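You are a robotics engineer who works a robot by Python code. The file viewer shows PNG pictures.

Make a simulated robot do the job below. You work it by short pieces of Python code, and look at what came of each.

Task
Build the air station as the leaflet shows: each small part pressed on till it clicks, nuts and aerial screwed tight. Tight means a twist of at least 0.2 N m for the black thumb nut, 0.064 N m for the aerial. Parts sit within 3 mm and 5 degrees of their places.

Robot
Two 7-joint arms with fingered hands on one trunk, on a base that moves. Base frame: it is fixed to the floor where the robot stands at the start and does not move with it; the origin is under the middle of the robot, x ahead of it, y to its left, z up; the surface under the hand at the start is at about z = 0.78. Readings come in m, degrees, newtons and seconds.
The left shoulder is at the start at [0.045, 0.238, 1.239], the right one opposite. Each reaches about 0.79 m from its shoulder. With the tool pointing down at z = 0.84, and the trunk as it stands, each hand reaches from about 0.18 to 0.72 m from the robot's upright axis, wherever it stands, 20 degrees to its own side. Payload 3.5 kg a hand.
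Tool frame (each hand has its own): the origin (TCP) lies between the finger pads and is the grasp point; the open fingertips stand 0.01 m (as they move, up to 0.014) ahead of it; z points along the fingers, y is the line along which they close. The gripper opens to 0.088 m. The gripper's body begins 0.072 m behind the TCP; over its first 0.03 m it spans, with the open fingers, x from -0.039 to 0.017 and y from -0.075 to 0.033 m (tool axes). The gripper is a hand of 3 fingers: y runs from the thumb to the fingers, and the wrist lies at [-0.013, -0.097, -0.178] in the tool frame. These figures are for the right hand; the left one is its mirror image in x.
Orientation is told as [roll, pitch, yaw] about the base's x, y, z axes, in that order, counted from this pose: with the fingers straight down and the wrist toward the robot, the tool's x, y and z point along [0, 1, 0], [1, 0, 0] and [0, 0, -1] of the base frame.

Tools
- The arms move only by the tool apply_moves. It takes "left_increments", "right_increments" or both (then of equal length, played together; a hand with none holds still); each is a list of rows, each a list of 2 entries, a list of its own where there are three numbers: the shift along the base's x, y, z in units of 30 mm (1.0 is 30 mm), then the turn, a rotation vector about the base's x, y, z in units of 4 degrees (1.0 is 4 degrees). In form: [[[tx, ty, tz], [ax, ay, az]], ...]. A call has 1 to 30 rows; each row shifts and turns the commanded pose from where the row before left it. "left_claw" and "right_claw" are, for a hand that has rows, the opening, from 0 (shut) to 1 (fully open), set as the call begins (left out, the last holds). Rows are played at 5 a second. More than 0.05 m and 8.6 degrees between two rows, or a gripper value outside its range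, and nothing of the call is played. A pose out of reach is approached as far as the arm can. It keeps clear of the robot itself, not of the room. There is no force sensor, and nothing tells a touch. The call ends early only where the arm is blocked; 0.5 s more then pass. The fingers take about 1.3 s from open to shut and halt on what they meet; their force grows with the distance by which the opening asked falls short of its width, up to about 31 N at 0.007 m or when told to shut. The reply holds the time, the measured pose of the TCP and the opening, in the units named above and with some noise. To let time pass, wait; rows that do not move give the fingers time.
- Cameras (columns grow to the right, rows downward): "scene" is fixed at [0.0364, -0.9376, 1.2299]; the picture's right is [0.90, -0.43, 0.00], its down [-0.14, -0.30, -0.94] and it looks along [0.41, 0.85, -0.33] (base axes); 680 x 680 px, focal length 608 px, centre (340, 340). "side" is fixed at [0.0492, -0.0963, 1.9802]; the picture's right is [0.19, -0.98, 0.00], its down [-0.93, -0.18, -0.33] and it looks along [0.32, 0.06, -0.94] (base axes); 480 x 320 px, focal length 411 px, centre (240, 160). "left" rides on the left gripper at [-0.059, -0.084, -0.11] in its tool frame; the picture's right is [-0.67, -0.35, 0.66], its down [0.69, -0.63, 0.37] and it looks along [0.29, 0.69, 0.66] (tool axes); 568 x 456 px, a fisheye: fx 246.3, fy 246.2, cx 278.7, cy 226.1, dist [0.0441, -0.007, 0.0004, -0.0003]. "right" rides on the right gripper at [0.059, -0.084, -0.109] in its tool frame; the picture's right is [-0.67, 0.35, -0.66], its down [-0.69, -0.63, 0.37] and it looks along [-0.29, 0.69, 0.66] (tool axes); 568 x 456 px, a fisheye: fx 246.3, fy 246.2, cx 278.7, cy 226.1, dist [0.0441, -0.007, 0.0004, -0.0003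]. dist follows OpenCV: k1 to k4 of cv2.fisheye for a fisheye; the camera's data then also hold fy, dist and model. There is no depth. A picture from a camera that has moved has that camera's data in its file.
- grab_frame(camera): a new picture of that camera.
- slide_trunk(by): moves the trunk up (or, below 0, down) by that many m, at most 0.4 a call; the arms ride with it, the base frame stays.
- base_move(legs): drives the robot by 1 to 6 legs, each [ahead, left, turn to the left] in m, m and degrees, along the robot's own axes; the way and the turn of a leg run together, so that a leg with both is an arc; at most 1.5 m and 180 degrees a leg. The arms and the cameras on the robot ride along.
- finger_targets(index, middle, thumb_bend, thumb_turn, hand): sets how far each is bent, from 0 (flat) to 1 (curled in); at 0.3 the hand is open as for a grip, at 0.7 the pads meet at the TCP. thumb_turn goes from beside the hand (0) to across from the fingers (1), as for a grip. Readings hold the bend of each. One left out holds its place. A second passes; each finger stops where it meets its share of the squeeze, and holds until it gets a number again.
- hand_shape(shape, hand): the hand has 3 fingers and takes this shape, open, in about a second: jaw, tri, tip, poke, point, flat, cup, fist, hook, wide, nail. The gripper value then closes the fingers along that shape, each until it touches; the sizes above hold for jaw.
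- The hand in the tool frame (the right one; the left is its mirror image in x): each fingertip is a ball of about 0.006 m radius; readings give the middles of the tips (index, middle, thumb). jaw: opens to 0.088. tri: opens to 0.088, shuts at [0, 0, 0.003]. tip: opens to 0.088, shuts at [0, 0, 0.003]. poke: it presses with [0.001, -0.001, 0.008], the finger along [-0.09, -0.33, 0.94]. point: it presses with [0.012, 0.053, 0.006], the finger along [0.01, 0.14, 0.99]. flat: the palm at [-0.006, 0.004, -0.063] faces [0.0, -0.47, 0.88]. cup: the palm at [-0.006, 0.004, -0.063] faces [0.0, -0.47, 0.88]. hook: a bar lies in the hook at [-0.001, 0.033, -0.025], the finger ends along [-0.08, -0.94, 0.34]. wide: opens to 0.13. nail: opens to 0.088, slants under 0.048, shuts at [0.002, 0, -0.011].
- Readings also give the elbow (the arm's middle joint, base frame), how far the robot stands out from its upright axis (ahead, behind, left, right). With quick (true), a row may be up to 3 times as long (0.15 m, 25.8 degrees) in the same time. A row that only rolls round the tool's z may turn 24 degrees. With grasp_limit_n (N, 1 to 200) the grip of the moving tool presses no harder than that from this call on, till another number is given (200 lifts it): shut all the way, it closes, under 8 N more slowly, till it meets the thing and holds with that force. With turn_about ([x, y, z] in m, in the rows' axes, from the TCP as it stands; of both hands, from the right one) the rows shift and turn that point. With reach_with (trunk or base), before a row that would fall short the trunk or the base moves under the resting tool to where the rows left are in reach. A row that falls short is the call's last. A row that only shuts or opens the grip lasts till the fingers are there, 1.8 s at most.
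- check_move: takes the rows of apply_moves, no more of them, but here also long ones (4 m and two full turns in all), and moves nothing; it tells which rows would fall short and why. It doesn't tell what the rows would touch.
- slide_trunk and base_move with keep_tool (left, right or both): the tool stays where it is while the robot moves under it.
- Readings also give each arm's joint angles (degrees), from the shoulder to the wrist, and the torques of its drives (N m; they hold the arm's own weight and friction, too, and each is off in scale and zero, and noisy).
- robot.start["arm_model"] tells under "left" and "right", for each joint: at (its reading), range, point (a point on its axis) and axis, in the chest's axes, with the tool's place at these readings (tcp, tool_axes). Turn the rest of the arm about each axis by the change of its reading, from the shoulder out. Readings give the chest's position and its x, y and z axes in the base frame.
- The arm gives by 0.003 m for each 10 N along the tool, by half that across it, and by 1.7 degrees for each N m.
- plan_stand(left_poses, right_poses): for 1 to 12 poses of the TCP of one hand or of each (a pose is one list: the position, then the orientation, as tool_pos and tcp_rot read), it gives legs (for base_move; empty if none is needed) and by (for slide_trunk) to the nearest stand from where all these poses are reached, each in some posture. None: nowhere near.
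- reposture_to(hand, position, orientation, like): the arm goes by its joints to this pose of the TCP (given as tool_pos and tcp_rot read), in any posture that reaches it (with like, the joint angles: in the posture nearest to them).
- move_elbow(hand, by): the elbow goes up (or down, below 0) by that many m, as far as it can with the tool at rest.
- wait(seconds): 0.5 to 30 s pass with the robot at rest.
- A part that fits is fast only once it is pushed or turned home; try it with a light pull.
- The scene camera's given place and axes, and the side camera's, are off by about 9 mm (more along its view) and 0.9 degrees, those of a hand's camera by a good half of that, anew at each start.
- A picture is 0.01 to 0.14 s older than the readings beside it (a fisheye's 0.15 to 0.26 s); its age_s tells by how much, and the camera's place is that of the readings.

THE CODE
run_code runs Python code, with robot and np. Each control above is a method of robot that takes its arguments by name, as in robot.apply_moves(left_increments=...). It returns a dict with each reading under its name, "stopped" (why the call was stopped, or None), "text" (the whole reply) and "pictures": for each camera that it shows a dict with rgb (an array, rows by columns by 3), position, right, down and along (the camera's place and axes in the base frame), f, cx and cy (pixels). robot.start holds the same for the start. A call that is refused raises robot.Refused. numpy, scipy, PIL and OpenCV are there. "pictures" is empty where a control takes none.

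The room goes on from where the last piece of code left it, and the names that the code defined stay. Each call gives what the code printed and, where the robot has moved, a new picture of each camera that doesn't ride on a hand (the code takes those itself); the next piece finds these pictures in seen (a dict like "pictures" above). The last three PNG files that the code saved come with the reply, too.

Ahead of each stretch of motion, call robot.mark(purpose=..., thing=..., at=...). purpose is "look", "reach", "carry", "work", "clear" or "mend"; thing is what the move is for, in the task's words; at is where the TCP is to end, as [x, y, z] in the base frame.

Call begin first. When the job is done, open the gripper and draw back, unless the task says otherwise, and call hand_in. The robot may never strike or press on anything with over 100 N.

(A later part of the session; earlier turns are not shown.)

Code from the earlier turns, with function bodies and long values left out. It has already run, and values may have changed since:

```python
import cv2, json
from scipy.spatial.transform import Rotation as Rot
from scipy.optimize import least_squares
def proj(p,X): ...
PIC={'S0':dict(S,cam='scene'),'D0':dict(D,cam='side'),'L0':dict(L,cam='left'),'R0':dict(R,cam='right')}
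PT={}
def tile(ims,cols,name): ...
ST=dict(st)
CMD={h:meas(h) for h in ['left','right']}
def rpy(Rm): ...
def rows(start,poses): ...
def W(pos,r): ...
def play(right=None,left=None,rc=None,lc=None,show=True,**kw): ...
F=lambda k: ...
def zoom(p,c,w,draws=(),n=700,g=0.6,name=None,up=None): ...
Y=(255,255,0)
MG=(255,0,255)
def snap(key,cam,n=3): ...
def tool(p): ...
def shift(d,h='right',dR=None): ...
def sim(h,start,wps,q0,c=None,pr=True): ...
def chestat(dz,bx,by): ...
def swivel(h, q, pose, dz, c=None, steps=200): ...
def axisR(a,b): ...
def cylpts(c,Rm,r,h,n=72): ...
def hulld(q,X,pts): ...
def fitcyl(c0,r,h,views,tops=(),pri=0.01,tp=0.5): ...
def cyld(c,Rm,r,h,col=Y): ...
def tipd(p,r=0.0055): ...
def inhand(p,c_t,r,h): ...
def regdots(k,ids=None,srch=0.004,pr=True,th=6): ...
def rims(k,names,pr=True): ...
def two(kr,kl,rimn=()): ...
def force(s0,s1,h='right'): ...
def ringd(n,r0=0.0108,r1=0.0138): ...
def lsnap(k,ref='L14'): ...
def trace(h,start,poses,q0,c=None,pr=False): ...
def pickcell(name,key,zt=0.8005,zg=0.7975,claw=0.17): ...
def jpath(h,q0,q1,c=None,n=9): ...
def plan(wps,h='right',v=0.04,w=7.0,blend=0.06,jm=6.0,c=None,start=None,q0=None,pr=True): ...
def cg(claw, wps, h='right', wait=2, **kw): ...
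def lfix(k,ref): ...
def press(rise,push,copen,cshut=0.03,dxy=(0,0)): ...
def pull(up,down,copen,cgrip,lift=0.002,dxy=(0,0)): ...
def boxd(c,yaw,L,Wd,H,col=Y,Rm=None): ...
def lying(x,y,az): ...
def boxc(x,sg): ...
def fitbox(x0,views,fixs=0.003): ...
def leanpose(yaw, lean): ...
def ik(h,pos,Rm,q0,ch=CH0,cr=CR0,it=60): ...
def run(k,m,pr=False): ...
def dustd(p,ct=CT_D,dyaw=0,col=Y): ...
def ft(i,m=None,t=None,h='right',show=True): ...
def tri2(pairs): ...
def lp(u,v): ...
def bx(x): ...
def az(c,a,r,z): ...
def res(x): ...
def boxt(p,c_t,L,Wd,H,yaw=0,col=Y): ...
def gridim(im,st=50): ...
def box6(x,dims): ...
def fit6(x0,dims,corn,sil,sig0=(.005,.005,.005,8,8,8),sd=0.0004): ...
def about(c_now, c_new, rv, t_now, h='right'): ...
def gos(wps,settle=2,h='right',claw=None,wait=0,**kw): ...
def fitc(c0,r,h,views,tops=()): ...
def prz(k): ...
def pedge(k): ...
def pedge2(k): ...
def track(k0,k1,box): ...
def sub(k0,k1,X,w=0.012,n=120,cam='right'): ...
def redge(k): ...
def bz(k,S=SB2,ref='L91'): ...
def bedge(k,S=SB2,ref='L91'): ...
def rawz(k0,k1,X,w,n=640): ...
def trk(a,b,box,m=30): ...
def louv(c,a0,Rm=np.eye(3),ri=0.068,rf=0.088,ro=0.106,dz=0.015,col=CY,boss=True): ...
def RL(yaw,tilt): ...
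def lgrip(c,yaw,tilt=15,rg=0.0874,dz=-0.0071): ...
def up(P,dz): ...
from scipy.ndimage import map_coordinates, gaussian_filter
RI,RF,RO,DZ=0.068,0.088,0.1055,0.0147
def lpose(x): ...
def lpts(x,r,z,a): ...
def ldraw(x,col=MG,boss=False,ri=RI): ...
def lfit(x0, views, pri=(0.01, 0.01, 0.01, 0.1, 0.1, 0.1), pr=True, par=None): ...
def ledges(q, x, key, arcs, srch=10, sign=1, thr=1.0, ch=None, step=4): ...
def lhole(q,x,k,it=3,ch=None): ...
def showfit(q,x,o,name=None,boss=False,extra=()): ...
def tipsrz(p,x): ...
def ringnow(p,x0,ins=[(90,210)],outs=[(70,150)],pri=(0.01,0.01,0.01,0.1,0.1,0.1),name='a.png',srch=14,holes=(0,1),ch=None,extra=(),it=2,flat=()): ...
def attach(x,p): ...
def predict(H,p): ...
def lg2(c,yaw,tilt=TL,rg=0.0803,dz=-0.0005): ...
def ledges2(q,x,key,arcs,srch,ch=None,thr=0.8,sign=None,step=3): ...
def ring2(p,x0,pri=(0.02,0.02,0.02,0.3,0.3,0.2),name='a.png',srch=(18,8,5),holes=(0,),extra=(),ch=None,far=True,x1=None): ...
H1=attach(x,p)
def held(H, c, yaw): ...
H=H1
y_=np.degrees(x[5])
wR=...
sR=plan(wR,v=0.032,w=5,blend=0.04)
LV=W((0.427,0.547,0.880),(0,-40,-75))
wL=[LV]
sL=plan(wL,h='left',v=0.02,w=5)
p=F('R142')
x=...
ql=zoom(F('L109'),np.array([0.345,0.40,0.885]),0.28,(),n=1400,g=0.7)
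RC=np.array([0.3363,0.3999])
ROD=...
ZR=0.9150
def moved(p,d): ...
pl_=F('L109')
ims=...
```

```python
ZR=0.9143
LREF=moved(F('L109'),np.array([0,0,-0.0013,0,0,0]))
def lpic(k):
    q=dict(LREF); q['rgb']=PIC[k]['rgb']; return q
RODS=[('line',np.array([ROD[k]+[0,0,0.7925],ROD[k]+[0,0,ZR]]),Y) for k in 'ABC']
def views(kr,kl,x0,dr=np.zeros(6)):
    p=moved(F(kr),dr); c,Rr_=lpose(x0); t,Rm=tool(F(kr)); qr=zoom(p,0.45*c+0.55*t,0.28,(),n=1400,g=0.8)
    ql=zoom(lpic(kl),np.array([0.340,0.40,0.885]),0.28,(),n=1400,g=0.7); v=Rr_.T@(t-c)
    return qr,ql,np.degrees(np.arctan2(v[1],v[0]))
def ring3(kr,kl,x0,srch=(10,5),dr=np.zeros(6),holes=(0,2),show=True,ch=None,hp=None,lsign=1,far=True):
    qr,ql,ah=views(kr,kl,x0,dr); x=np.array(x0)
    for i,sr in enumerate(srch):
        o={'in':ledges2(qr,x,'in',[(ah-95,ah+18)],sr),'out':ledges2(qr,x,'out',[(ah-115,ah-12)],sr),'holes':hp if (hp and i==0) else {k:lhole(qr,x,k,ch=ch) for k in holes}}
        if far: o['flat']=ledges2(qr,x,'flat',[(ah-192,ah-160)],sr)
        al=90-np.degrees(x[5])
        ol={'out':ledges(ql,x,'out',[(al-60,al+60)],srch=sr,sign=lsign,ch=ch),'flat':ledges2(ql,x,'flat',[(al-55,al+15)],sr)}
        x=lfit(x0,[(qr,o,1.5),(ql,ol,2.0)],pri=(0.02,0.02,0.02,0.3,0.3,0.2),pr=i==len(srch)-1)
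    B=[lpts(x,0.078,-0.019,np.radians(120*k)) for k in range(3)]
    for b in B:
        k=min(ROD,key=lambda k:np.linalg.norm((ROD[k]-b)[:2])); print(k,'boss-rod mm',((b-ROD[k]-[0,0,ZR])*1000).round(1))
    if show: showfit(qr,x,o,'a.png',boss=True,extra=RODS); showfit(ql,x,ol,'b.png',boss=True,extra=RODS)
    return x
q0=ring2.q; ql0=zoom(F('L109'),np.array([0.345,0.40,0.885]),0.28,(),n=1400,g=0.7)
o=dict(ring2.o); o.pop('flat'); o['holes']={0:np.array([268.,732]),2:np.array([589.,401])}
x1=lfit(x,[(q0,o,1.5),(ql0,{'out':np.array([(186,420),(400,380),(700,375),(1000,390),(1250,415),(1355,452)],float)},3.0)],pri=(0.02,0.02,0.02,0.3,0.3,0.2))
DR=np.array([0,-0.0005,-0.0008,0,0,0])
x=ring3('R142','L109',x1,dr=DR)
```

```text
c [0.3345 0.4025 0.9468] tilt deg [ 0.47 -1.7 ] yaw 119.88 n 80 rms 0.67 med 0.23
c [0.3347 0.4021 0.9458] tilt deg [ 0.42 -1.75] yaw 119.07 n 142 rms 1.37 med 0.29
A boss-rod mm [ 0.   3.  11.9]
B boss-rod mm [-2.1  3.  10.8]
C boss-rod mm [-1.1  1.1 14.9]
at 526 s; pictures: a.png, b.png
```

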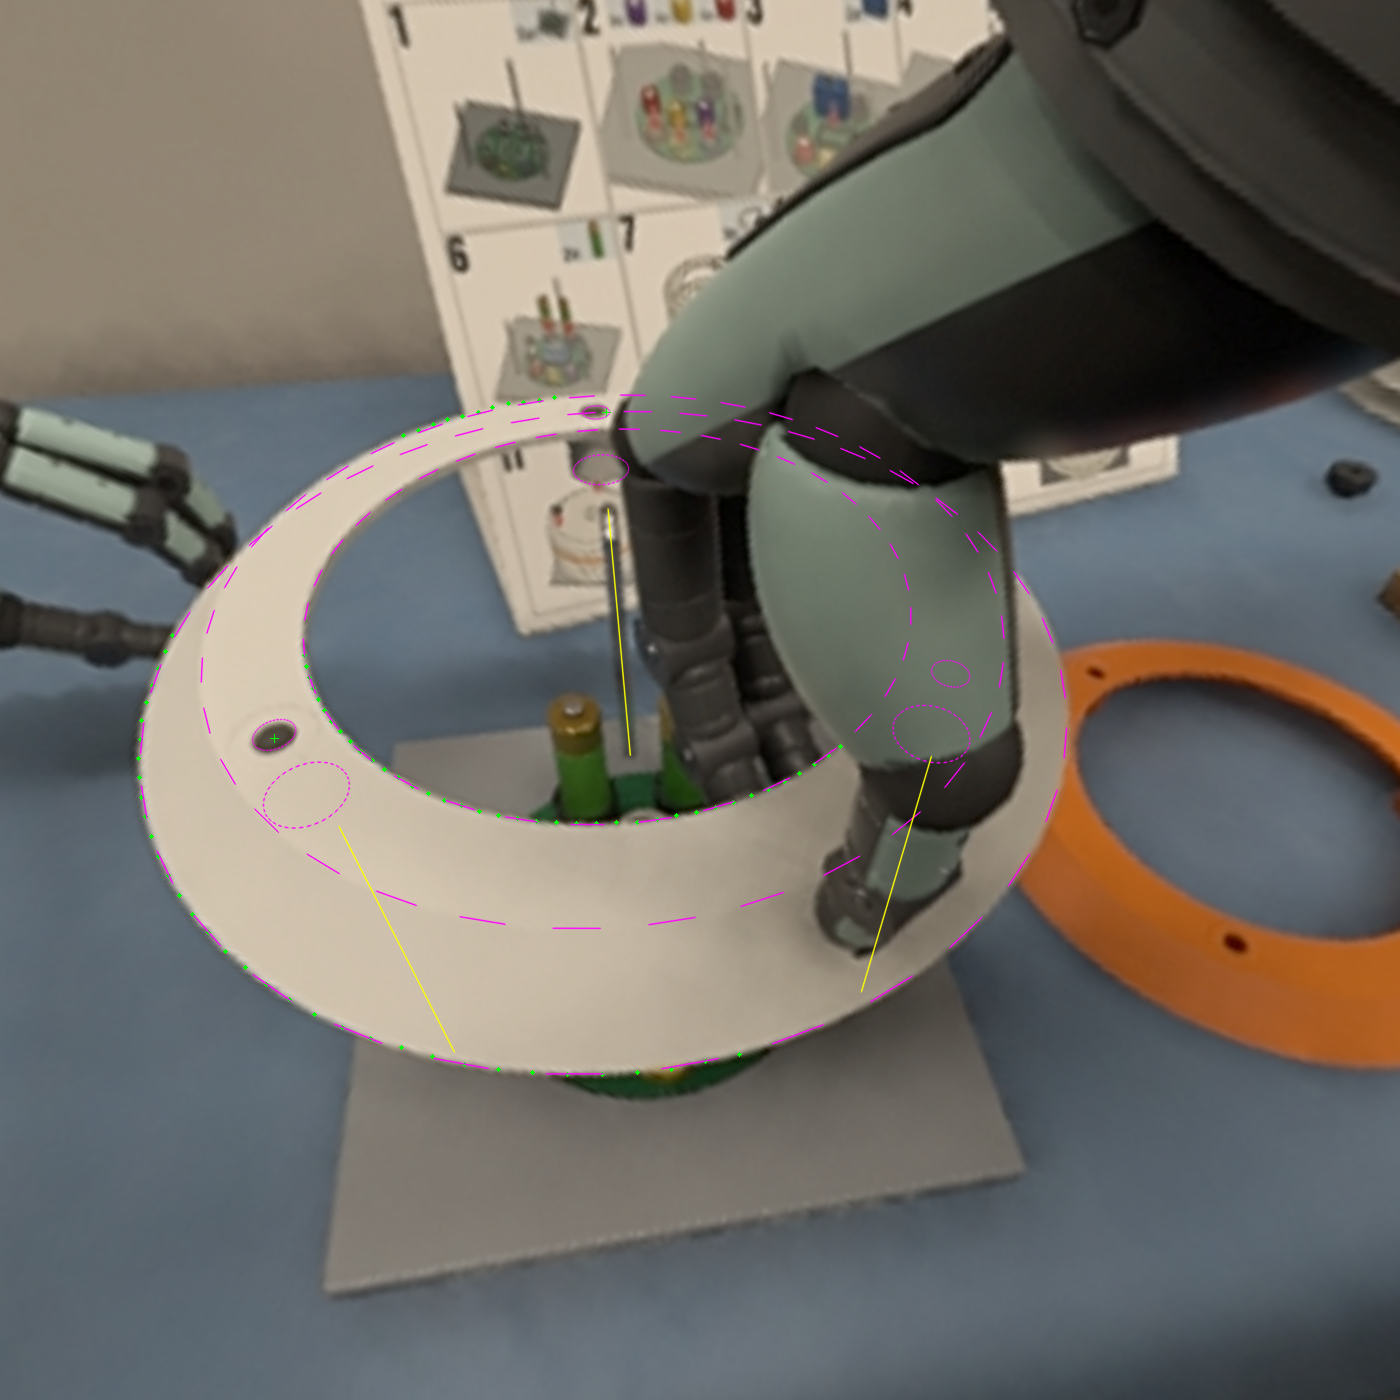

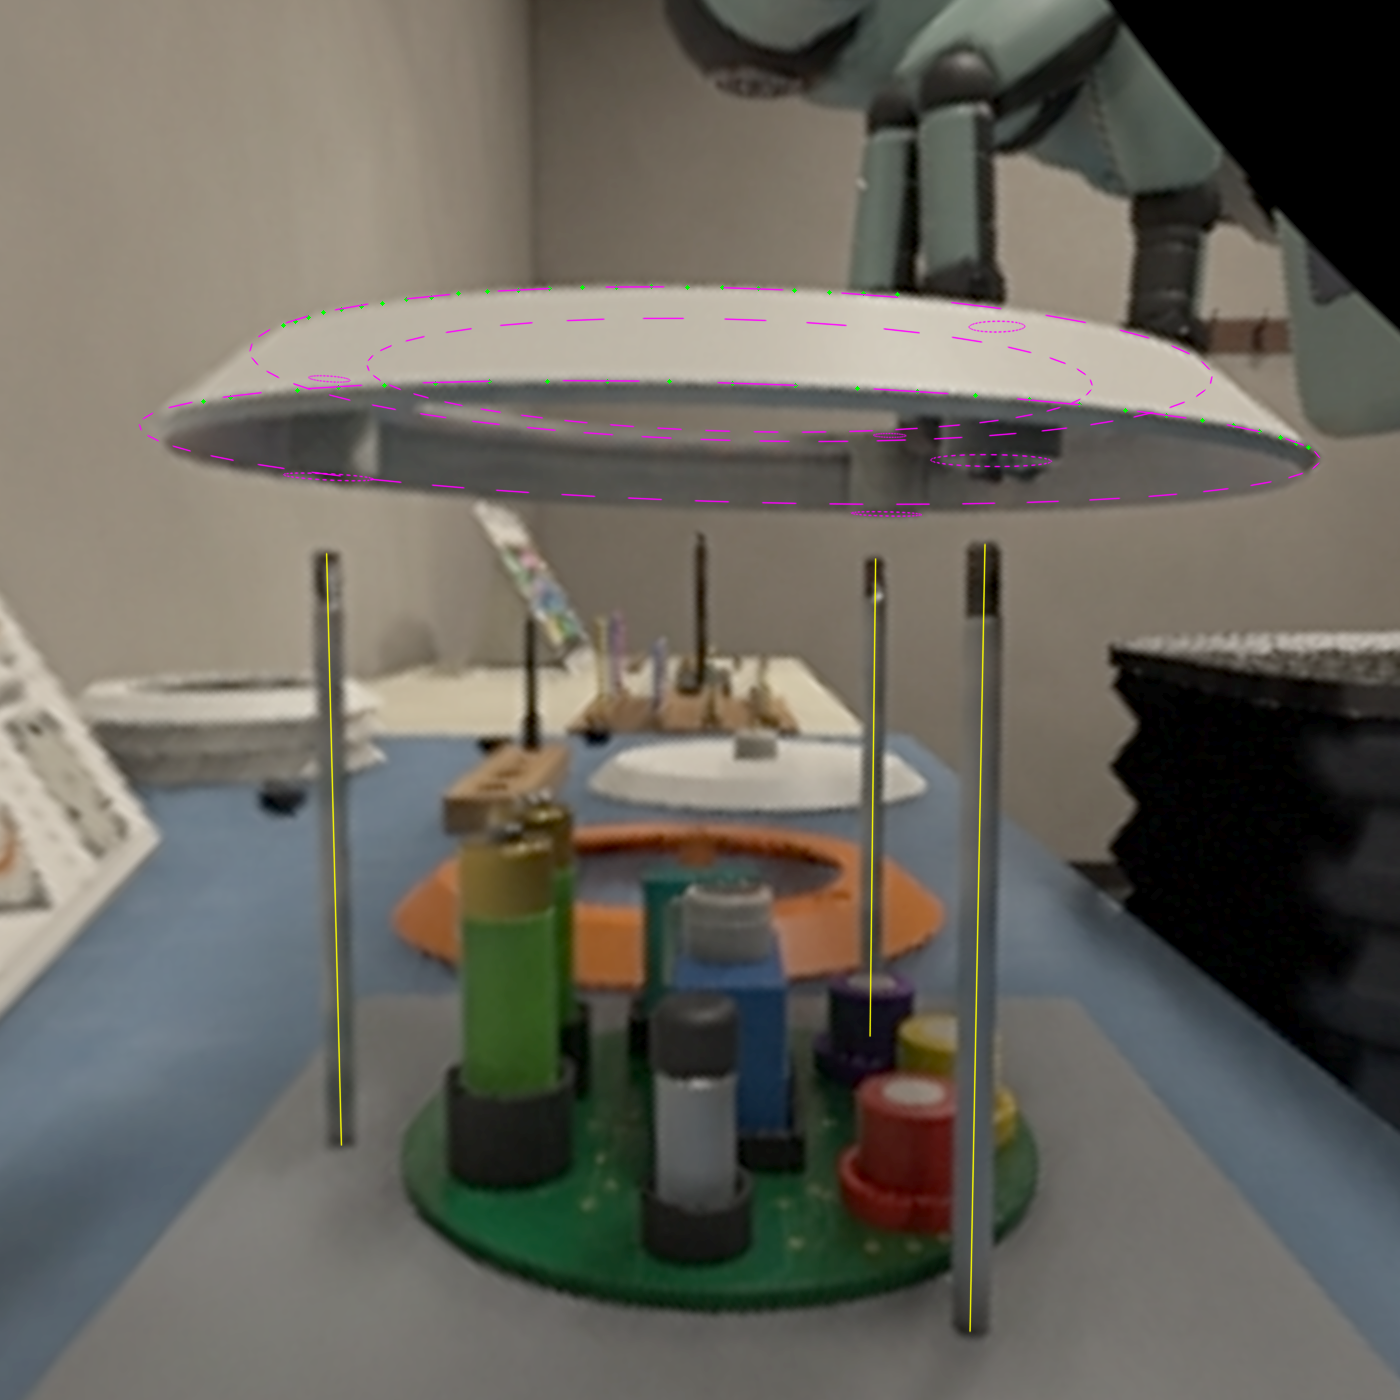

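```python
def bossz(kl,kr=None,x=None,dr=DR,z=0.922,name='a.png'):
    ims=[]
    for k in 'CBA':
        d=[('line',np.array([ROD[k]+[0,0,0.89],ROD[k]+[0,0,0.95]]),Y)]
        if x is not None:
            B=[lpts(x,0.078,-0.019,np.radians(120*j)) for j in range(3)]; b=min(B,key=lambda b:np.linalg.norm((ROD[k]-b)[:2])); d+=[('circ',b,0.0085,lpose(x)[1],MG)]
        q=zoom(lpic(kl),ROD[k]+[0,0,z],0.04,(),n=500,g=0.6); a=q['rgb'].astype(float); lo,hi=np.percentile(a,1),np.percentile(a,97); q['rgb']=((a-lo)/(hi-lo)*235+10).clip(0,255).astype(np.uint8)
        im=q['rgb'].copy()
        for e in d:
            if e[0]=='line':
                U=proj(q,e[1]); 
                for f0,f1 in ((0,0.3),(0.85,1)): cv2.line(im,tuple(np.round(U[0]+(U[1]-U[0])*f0).astype(int).tolist()),tuple(np.round(U[0]+(U[1]-U[0])*f1).astype(int).tolist()),Y,1)
            else:
                t=np.linspace(0,2*np.pi,37); U=proj(q,e[1]+e[2]*np.stack([np.cos(t),np.sin(t),0*t],1)@e[3].T); 
                for u in (U[U[:,0].argmin()],U[U[:,0].argmax()]): cv2.line(im,(int(u[0]),int(u[1])),(int(u[0]),int(u[1])+25),MG,1)
        ims.append(im)
    if kr:
        p=moved(F(kr),dr); d=[('line',np.array([ROD['C']+[0,0,0.89],ROD['C']+[0,0,0.905]]),Y)]+(ldraw(x,boss=True)[3:] if x is not None else [])
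        ims.append(zoom(p,ROD['C']+[0,0,z+0.008],0.05,d,n=500,g=0.8)['im']); ims.append(zoom(p,ROD['C']+[0,0,z+0.008],0.05,(),n=500,g=0.8)['im'])
        if x is not None: ims.append(zoom(p,lpts(x,0.078,0,0.0),0.04,ldraw(x),n=500,g=0.8)['im'])
    tile(ims,3,name)
bossz('L109','R142',x)
```

```text
at 526 s; pictures: a.png
```

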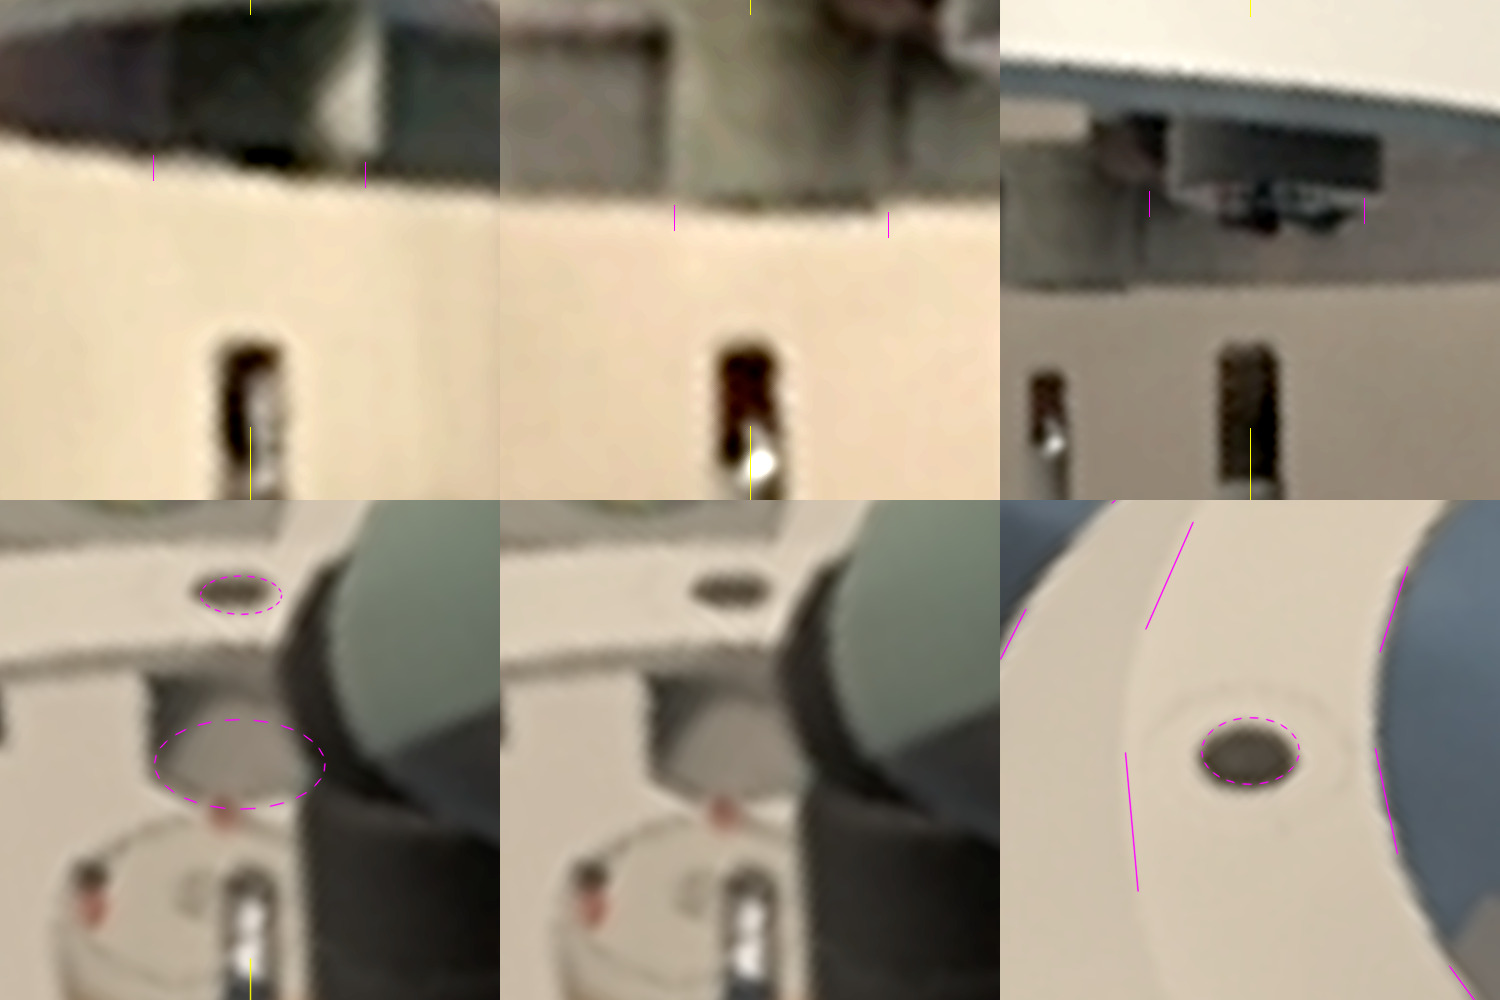

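```python
def lhole(q,x,k,it=4,ch=None,rad=0.0056):
    g=q['rgb'].astype(float); g=g.mean(2) if ch is None else g@np.array(ch,float); c,Rm=lpose(x); h=lpts(x,0.078,0,np.radians(120*k)); n=41; s_=np.linspace(-0.0075,0.0075,n); a,b=np.meshgrid(s_,s_)
    for i in range(it):
        m=np.hypot(a,b)<rad
        X=h+a[...,None]*Rm[:,0]+b[...,None]*Rm[:,1]; U=proj(q,X); v=map_coordinates(g,[U[...,1],U[...,0]],order=1); bg=np.percentile(v[m],85); lo=np.percentile(v[m],5); w=(bg-v-0.3*(bg-lo)).clip(0,0.35*(bg-lo))*m
        h=h+1.2*((w*a).sum()/w.sum()*Rm[:,0]+(w*b).sum()/w.sum()*Rm[:,1])
    return proj(q,h)
_lfit0=lfit
def lfit(x0,views,pri=(0.01,0.01,0.01,0.1,0.1,0.1),pr=True,bu=None):
    A=np.radians(np.arange(0,360,0.5)); x0=np.array(x0,float)
    def dist(U,pts):
        pts=np.array(pts,float); d=np.linalg.norm(U[None]-pts[:,None],axis=2); j=d.argmin(1); t=U[(j+1)%len(U)]-U[j-1]; t/=np.linalg.norm(t,axis=1)[:,None]
        e=pts-U[j]; return e[:,0]*t[:,1]-e[:,1]*t[:,0]
    def res(x):
        out=[]
        for q,o,s in views:
            for key,(r,z) in {'in':(RI,0),'flat':(RF,0),'out':(RO,-DZ)}.items():
                if key in o and len(o[key]): out+=list(dist(proj(q,lpts(x,r,z,A)),o[key])/s)
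            for k,uv in o.get('holes',{}).items(): out+=list((proj(q,lpts(x,0.078,0,np.radians(120*k)))-uv)*2/s)
        for k,off in (bu or {}).items():
            B=[lpts(x,0.078,-0.015,np.radians(120*j)) for j in range(3)]; b=min(B,key=lambda b:np.linalg.norm((ROD[k]-b)[:2]))
            v=(ROD[k]-LREF['position'])[:2]; v/=np.linalg.norm(v); e=((b-ROD[k])[:2]@np.array([v[1],-v[0]])*1000-off)/0.25; out+=[e]*4
        return np.array(out+list((x-x0)/np.array(pri)))
    s=least_squares(res,x0,x_scale=[.001]*3+[.01]*3,loss='soft_l1',f_scale=1.5)
    if pr: print('c',s.x[:3].round(4),'tilt deg',np.degrees(s.x[3:5]).round(2),'yaw %.2f'%np.degrees(s.x[5]),'n',len(s.fun),'rms %.2f'%np.sqrt(np.mean(s.fun**2)),'med %.2f'%np.median(abs(s.fun)), s.fun[-6-4*len(bu):-6:4].round(1) if bu else '')
    return s.x
def ring3(kr,kl,x0,srch=(10,5),dr=DR,holes=(0,2),show=True,ch=None,hp=None,lsign=1,far=True,bu=None):
    qr,ql,ah=views(kr,kl,x0,dr); x=np.array(x0)
    for i,sr in enumerate(srch):
        o={'in':ledges2(qr,x,'in',[(ah-95,ah+18)],sr),'out':ledges2(qr,x,'out',[(ah-115,ah-12)],sr),'holes':hp if (hp and i==0) else {k:lhole(qr,x,k,ch=ch) for k in holes}}
        if far: o['flat']=ledges2(qr,x,'flat',[(ah-192,ah-160)],sr)
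        al=90-np.degrees(x[5])
        ol={'out':ledges(ql,x,'out',[(al-50,al+50)],srch=sr,sign=lsign,ch=ch),'flat':ledges2(ql,x,'flat',[(al-45,al+15)],sr)}
        x=lfit(x0,[(qr,o,1.5),(ql,ol,2.0)],pri=(0.02,0.02,0.02,0.3,0.3,0.2),pr=i==len(srch)-1,bu=bu)
    for b in [lpts(x,0.078,-0.019,np.radians(120*k)) for k in range(3)]:
        k=min(ROD,key=lambda k:np.linalg.norm((ROD[k]-b)[:2])); print(k,'boss-rod mm',((b-ROD[k]-[0,0,ZR])*1000).round(1),end='  ')
    print()
    if show: showfit(qr,x,o,'b.png',boss=True,extra=RODS); showfit(ql,x,ol,'c.png',boss=True,extra=RODS)
    return x
xa=ring3('R142','L109',x1,show=False)
x=ring3('R142','L109',x1,bu={'C':2.0,'B':2.6,'A':2.0},show=False); bossz('L109','R142',x)
```

```text
c [0.3346 0.4022 0.946 ] tilt deg [ 0.35 -1.8 ] yaw 119.72 n 134 rms 0.64 med 0.38 
A boss-rod mm [-0.7  2.6 11.9]  B boss-rod mm [-1.4  2.6 11. ]  C boss-rod mm [-1.1  2.  15.1]  
c [0.3341 0.4019 0.9466] tilt deg [-0.06 -1.68] yaw 119.63 n 149 rms 0.93 med 0.50 [-2.7 -0.7 -1.1]
A boss-rod mm [-1.2  2.2 12.2]  B boss-rod mm [-2.1  2.2 12.3]  C boss-rod mm [-1.7  1.5 15.6]
at 526 s; pictures: a.png
```

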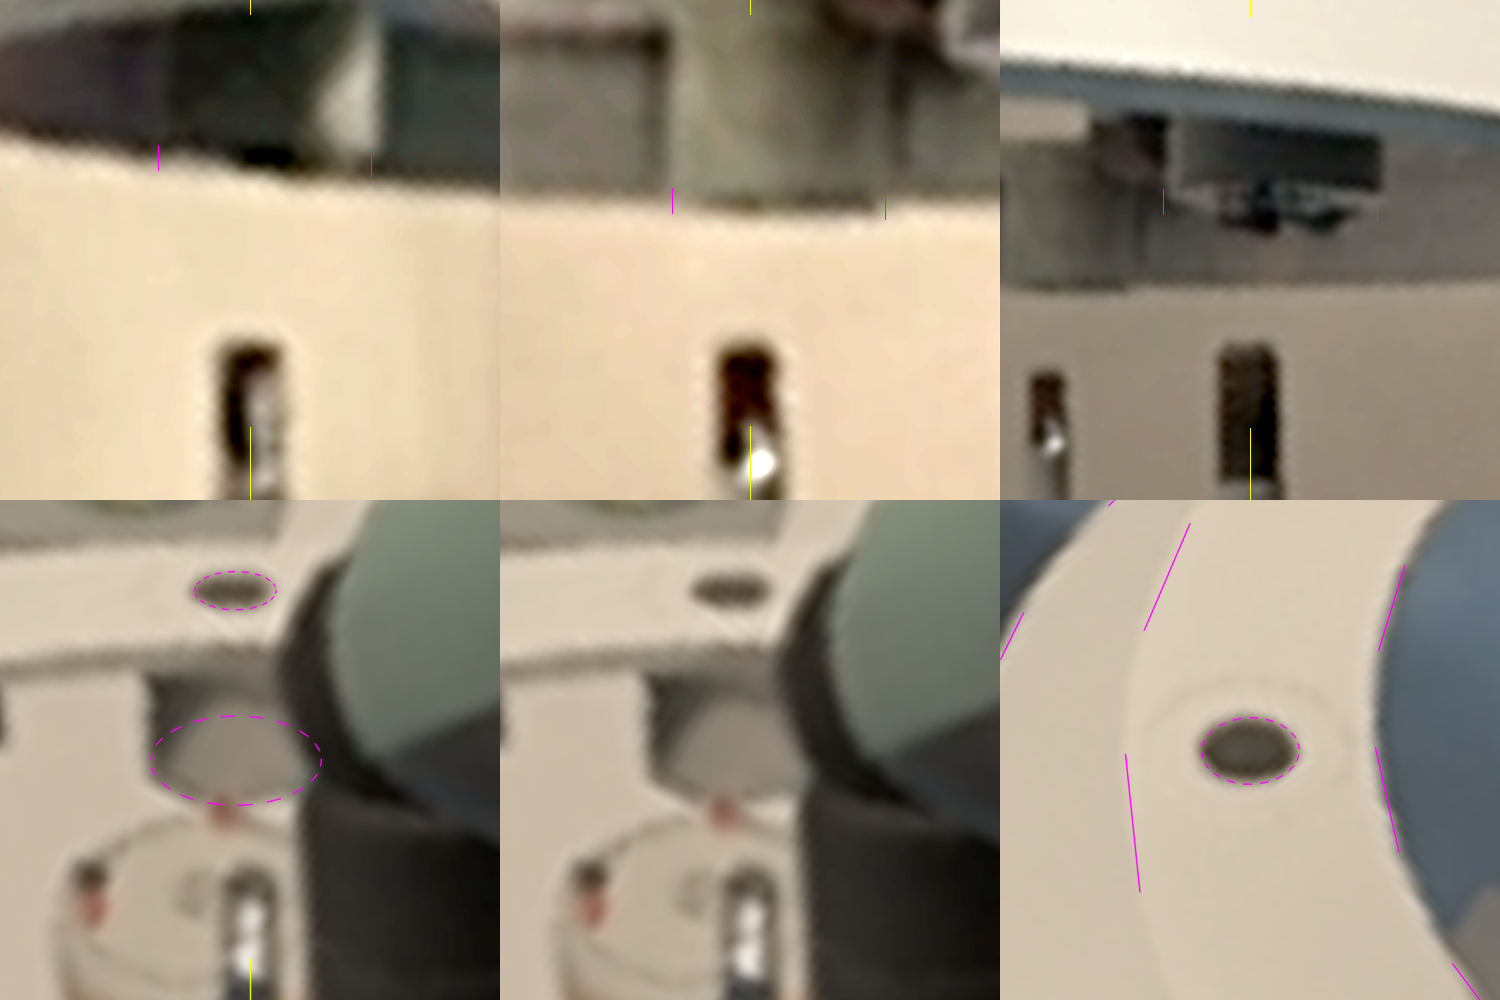

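```python
DR=np.array([-0.001,-0.0005,-0.0004,0,0,0])
x=ring3('R142','L109',x1,dr=DR,bu={'C':2.0,'B':2.6,'A':2.0},show=False)
def toseat(x,p,z,yaw=120.0,dxy=(0,0),dr=DR):
    c,Rr_=lpose(x); dR=Rot.from_euler('z',yaw,degrees=True).as_matrix()@Rr_.T
    return about(c,(RC[0]+dxy[0],RC[1]+dxy[1],z),np.degrees(Rot.from_matrix(dR).as_rotvec()),tool(p)[0]+dr[:3])
def step(tg,kr,kl,x,p,v=0.004,settle=2,**kw):
    H=attach(x,moved(p,DR)); s0=dict(ST); gos([tg],settle=settle,v=v,w=1.5,ease=False); print('force',force(s0,ST).round(1))
    snap(kr,'right'); snap(kl,'left'); p=F(kr); x0=predict(H,moved(p,DR)); x=ring3(kr,kl,x0,dr=DR,show=False,**kw); return x,p
x,p=step(toseat(x,p,0.9355),'R143','L110',x,p); bossz('L110','R143',x,dr=DR,z=0.917)
```

```text
c [0.3338 0.4023 0.9462] tilt deg [ 0.2 -1.9] yaw 119.61 n 145 rms 0.85 med 0.53 [-2.2  0.6  0.2]
A boss-rod mm [-1.4  2.7 11.9]  B boss-rod mm [-2.3  2.7 11.4]  C boss-rod mm [-1.9  1.9 15.5]  
t526.7 right [0.2618 0.3735 0.9351] [ 0.6 10.5 19.9] err mm [-2.4  3.6 -2.1] w 0.0177 q [111, -2, -80, 95, 99, -101, 134] el [0.31, 0.07, 1.18]
force [-0.7 -1.2 -1. ]
c [0.3352 0.3995 0.9362] tilt deg [ 0.79 -0.2 ] yaw 120.10 n 141 rms 0.54 med 0.28 
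A boss-rod mm [-1.2 -0.2  3.7]  B boss-rod mm [-0.9 -0.2  1.9]  C boss-rod mm [-1.   0.   3.2]
at 527 s; pictures: scene, side, a.png
```

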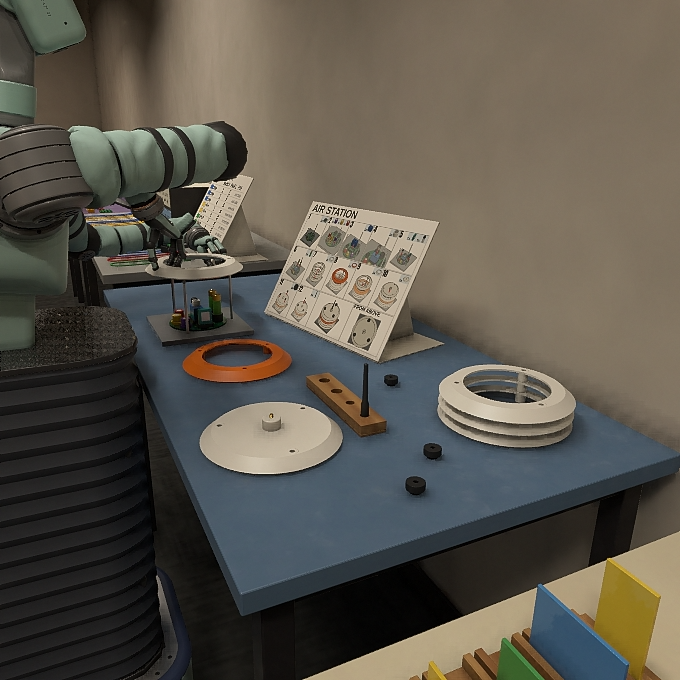

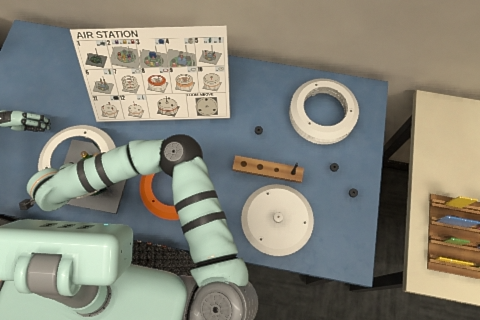

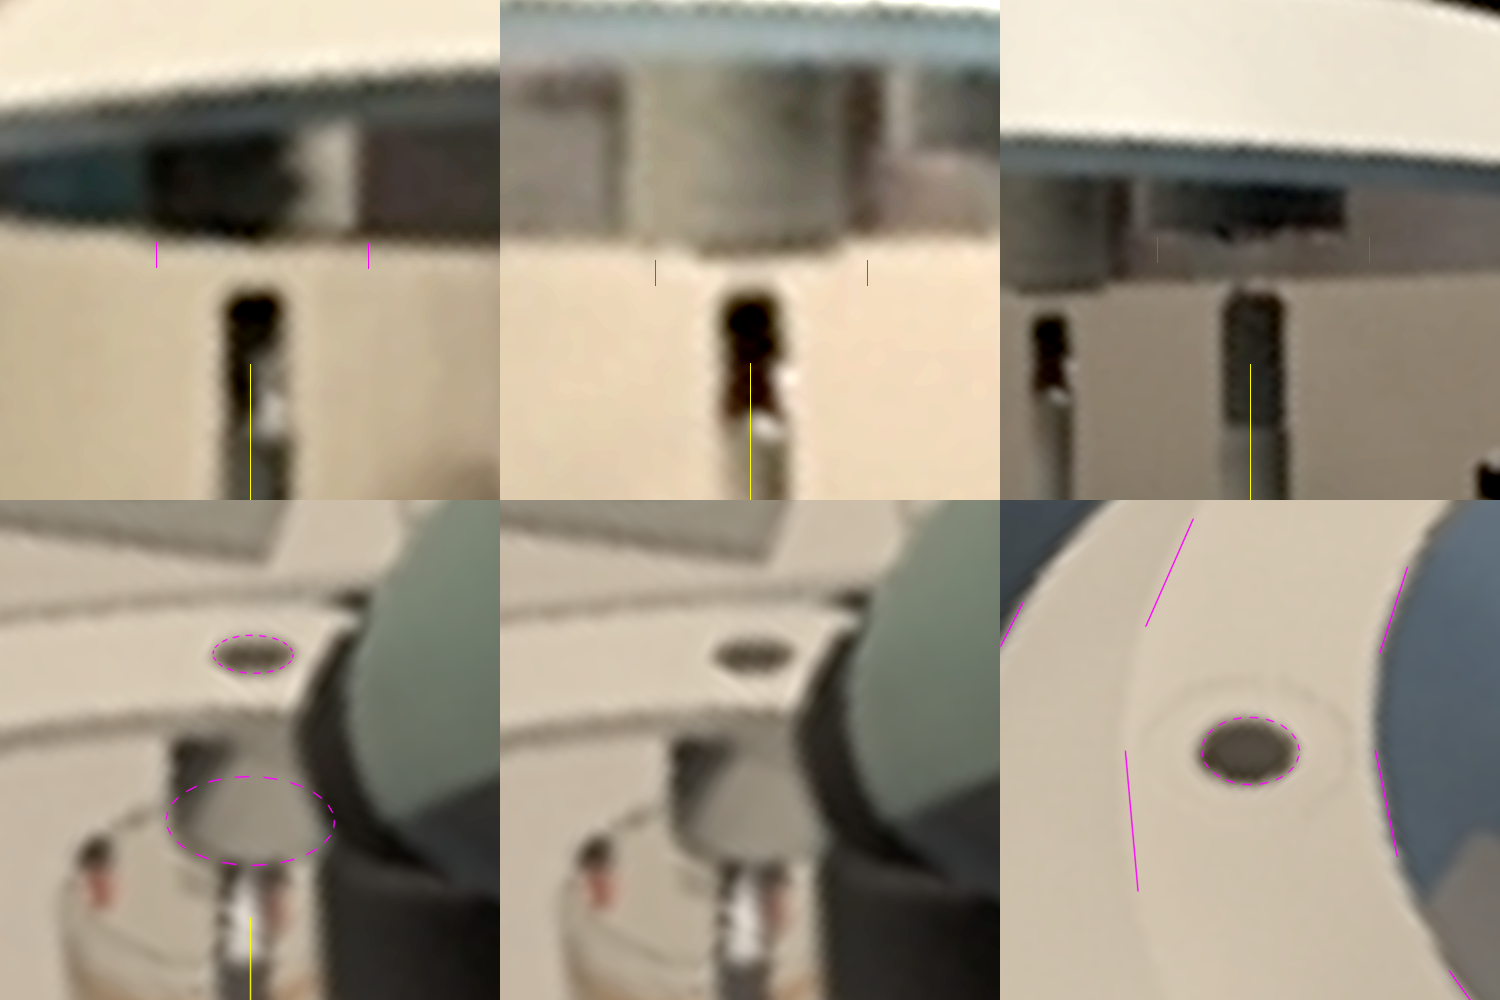

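```python
x,p=step(shift([-0.0005,0.0005,-0.009]),'R144','L111',x,p,v=0.003,settle=1); bossz('L111','R144',x,dr=DR,z=0.912)
```

```text
t528.1 right [0.2644 0.3728 0.9264] [ 0.6 10.5 19.9] err mm [ 0.7  2.4 -1.8] w 0.0176 q [114, -2, -84, 95, 98, -94, 133] el [0.31, 0.08, 1.2]
force [-1.1  1.3 -0.6]
c [0.3364 0.3995 0.9275] tilt deg [ 1.3 -0.3] yaw 120.77 n 141 rms 0.50 med 0.23 
A boss-rod mm [-0.7 -0.5 -4.5]  B boss-rod mm [ 1.1 -0.4 -7.5]  C boss-rod mm [ 0.2  1.1 -5.4]
at 528 s; pictures: scene, side, a.png
```

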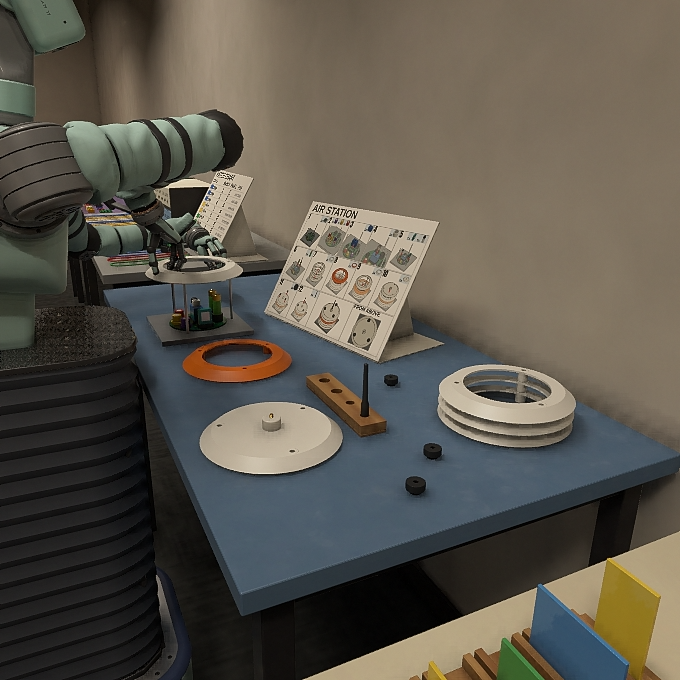

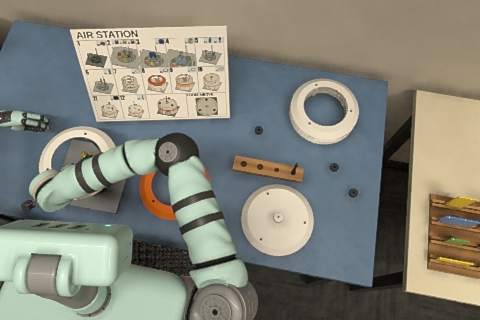

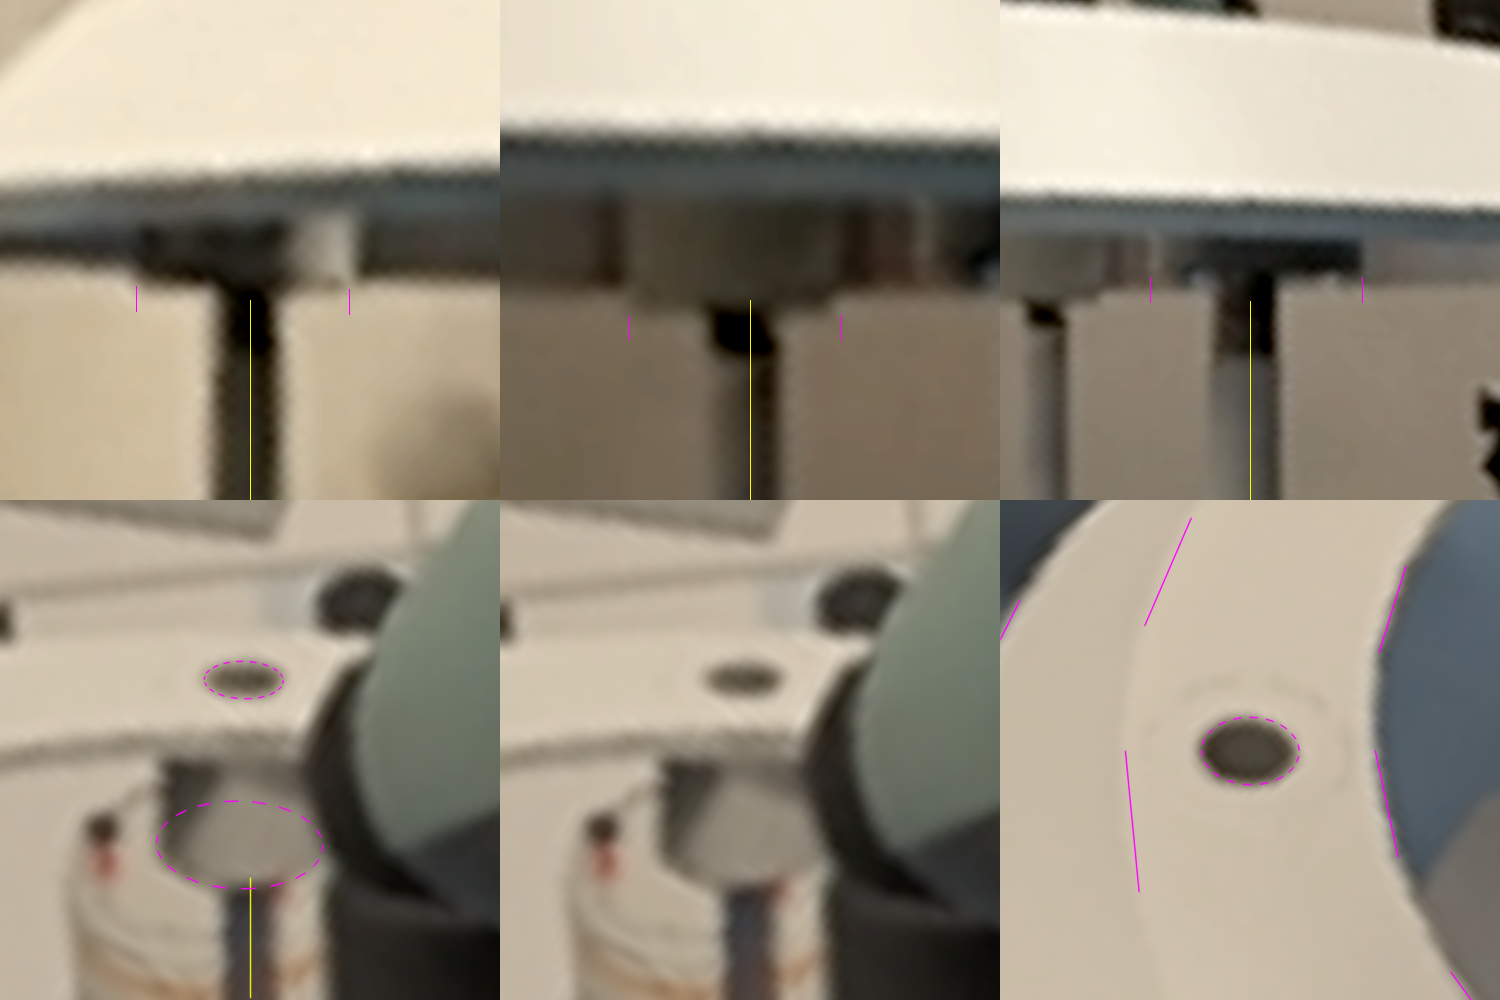

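```python
tg=toseat(x,p,0.903,yaw=120.3)
H=attach(x,moved(p,DR)); s0=dict(ST); gos([tg],settle=1,v=0.006,w=1.5,ease=False); print('force',force(s0,ST).round(1))
snap('R145','right'); snap('L112','left'); p=F('R145'); x0=predict(H,moved(p,DR))
x=ring3('R145','L112',x0,dr=DR,holes=(),show=True)
```

```text
t529.4 right [0.2628 0.3749 0.9032] [-0.3 10.9 19.3] err mm [-0.5  3.6 -1.5] w 0.0176 q [113, -4, -87, 93, 97, -93, 133] el [0.3, 0.08, 1.18]
force [-0.4 -0.2  1.3]
c [0.3358 0.4008 0.9032] tilt deg [ 0.42 -0.52] yaw 119.05 n 120 rms 0.78 med 0.63 
A boss-rod mm [  0.8   1.7 -29.9]  B boss-rod mm [ -1.4   1.7 -30.9]  C boss-rod mm [ -0.3  -0.3 -29.4]
at 529 s; pictures: scene, side, b.png, c.png
```

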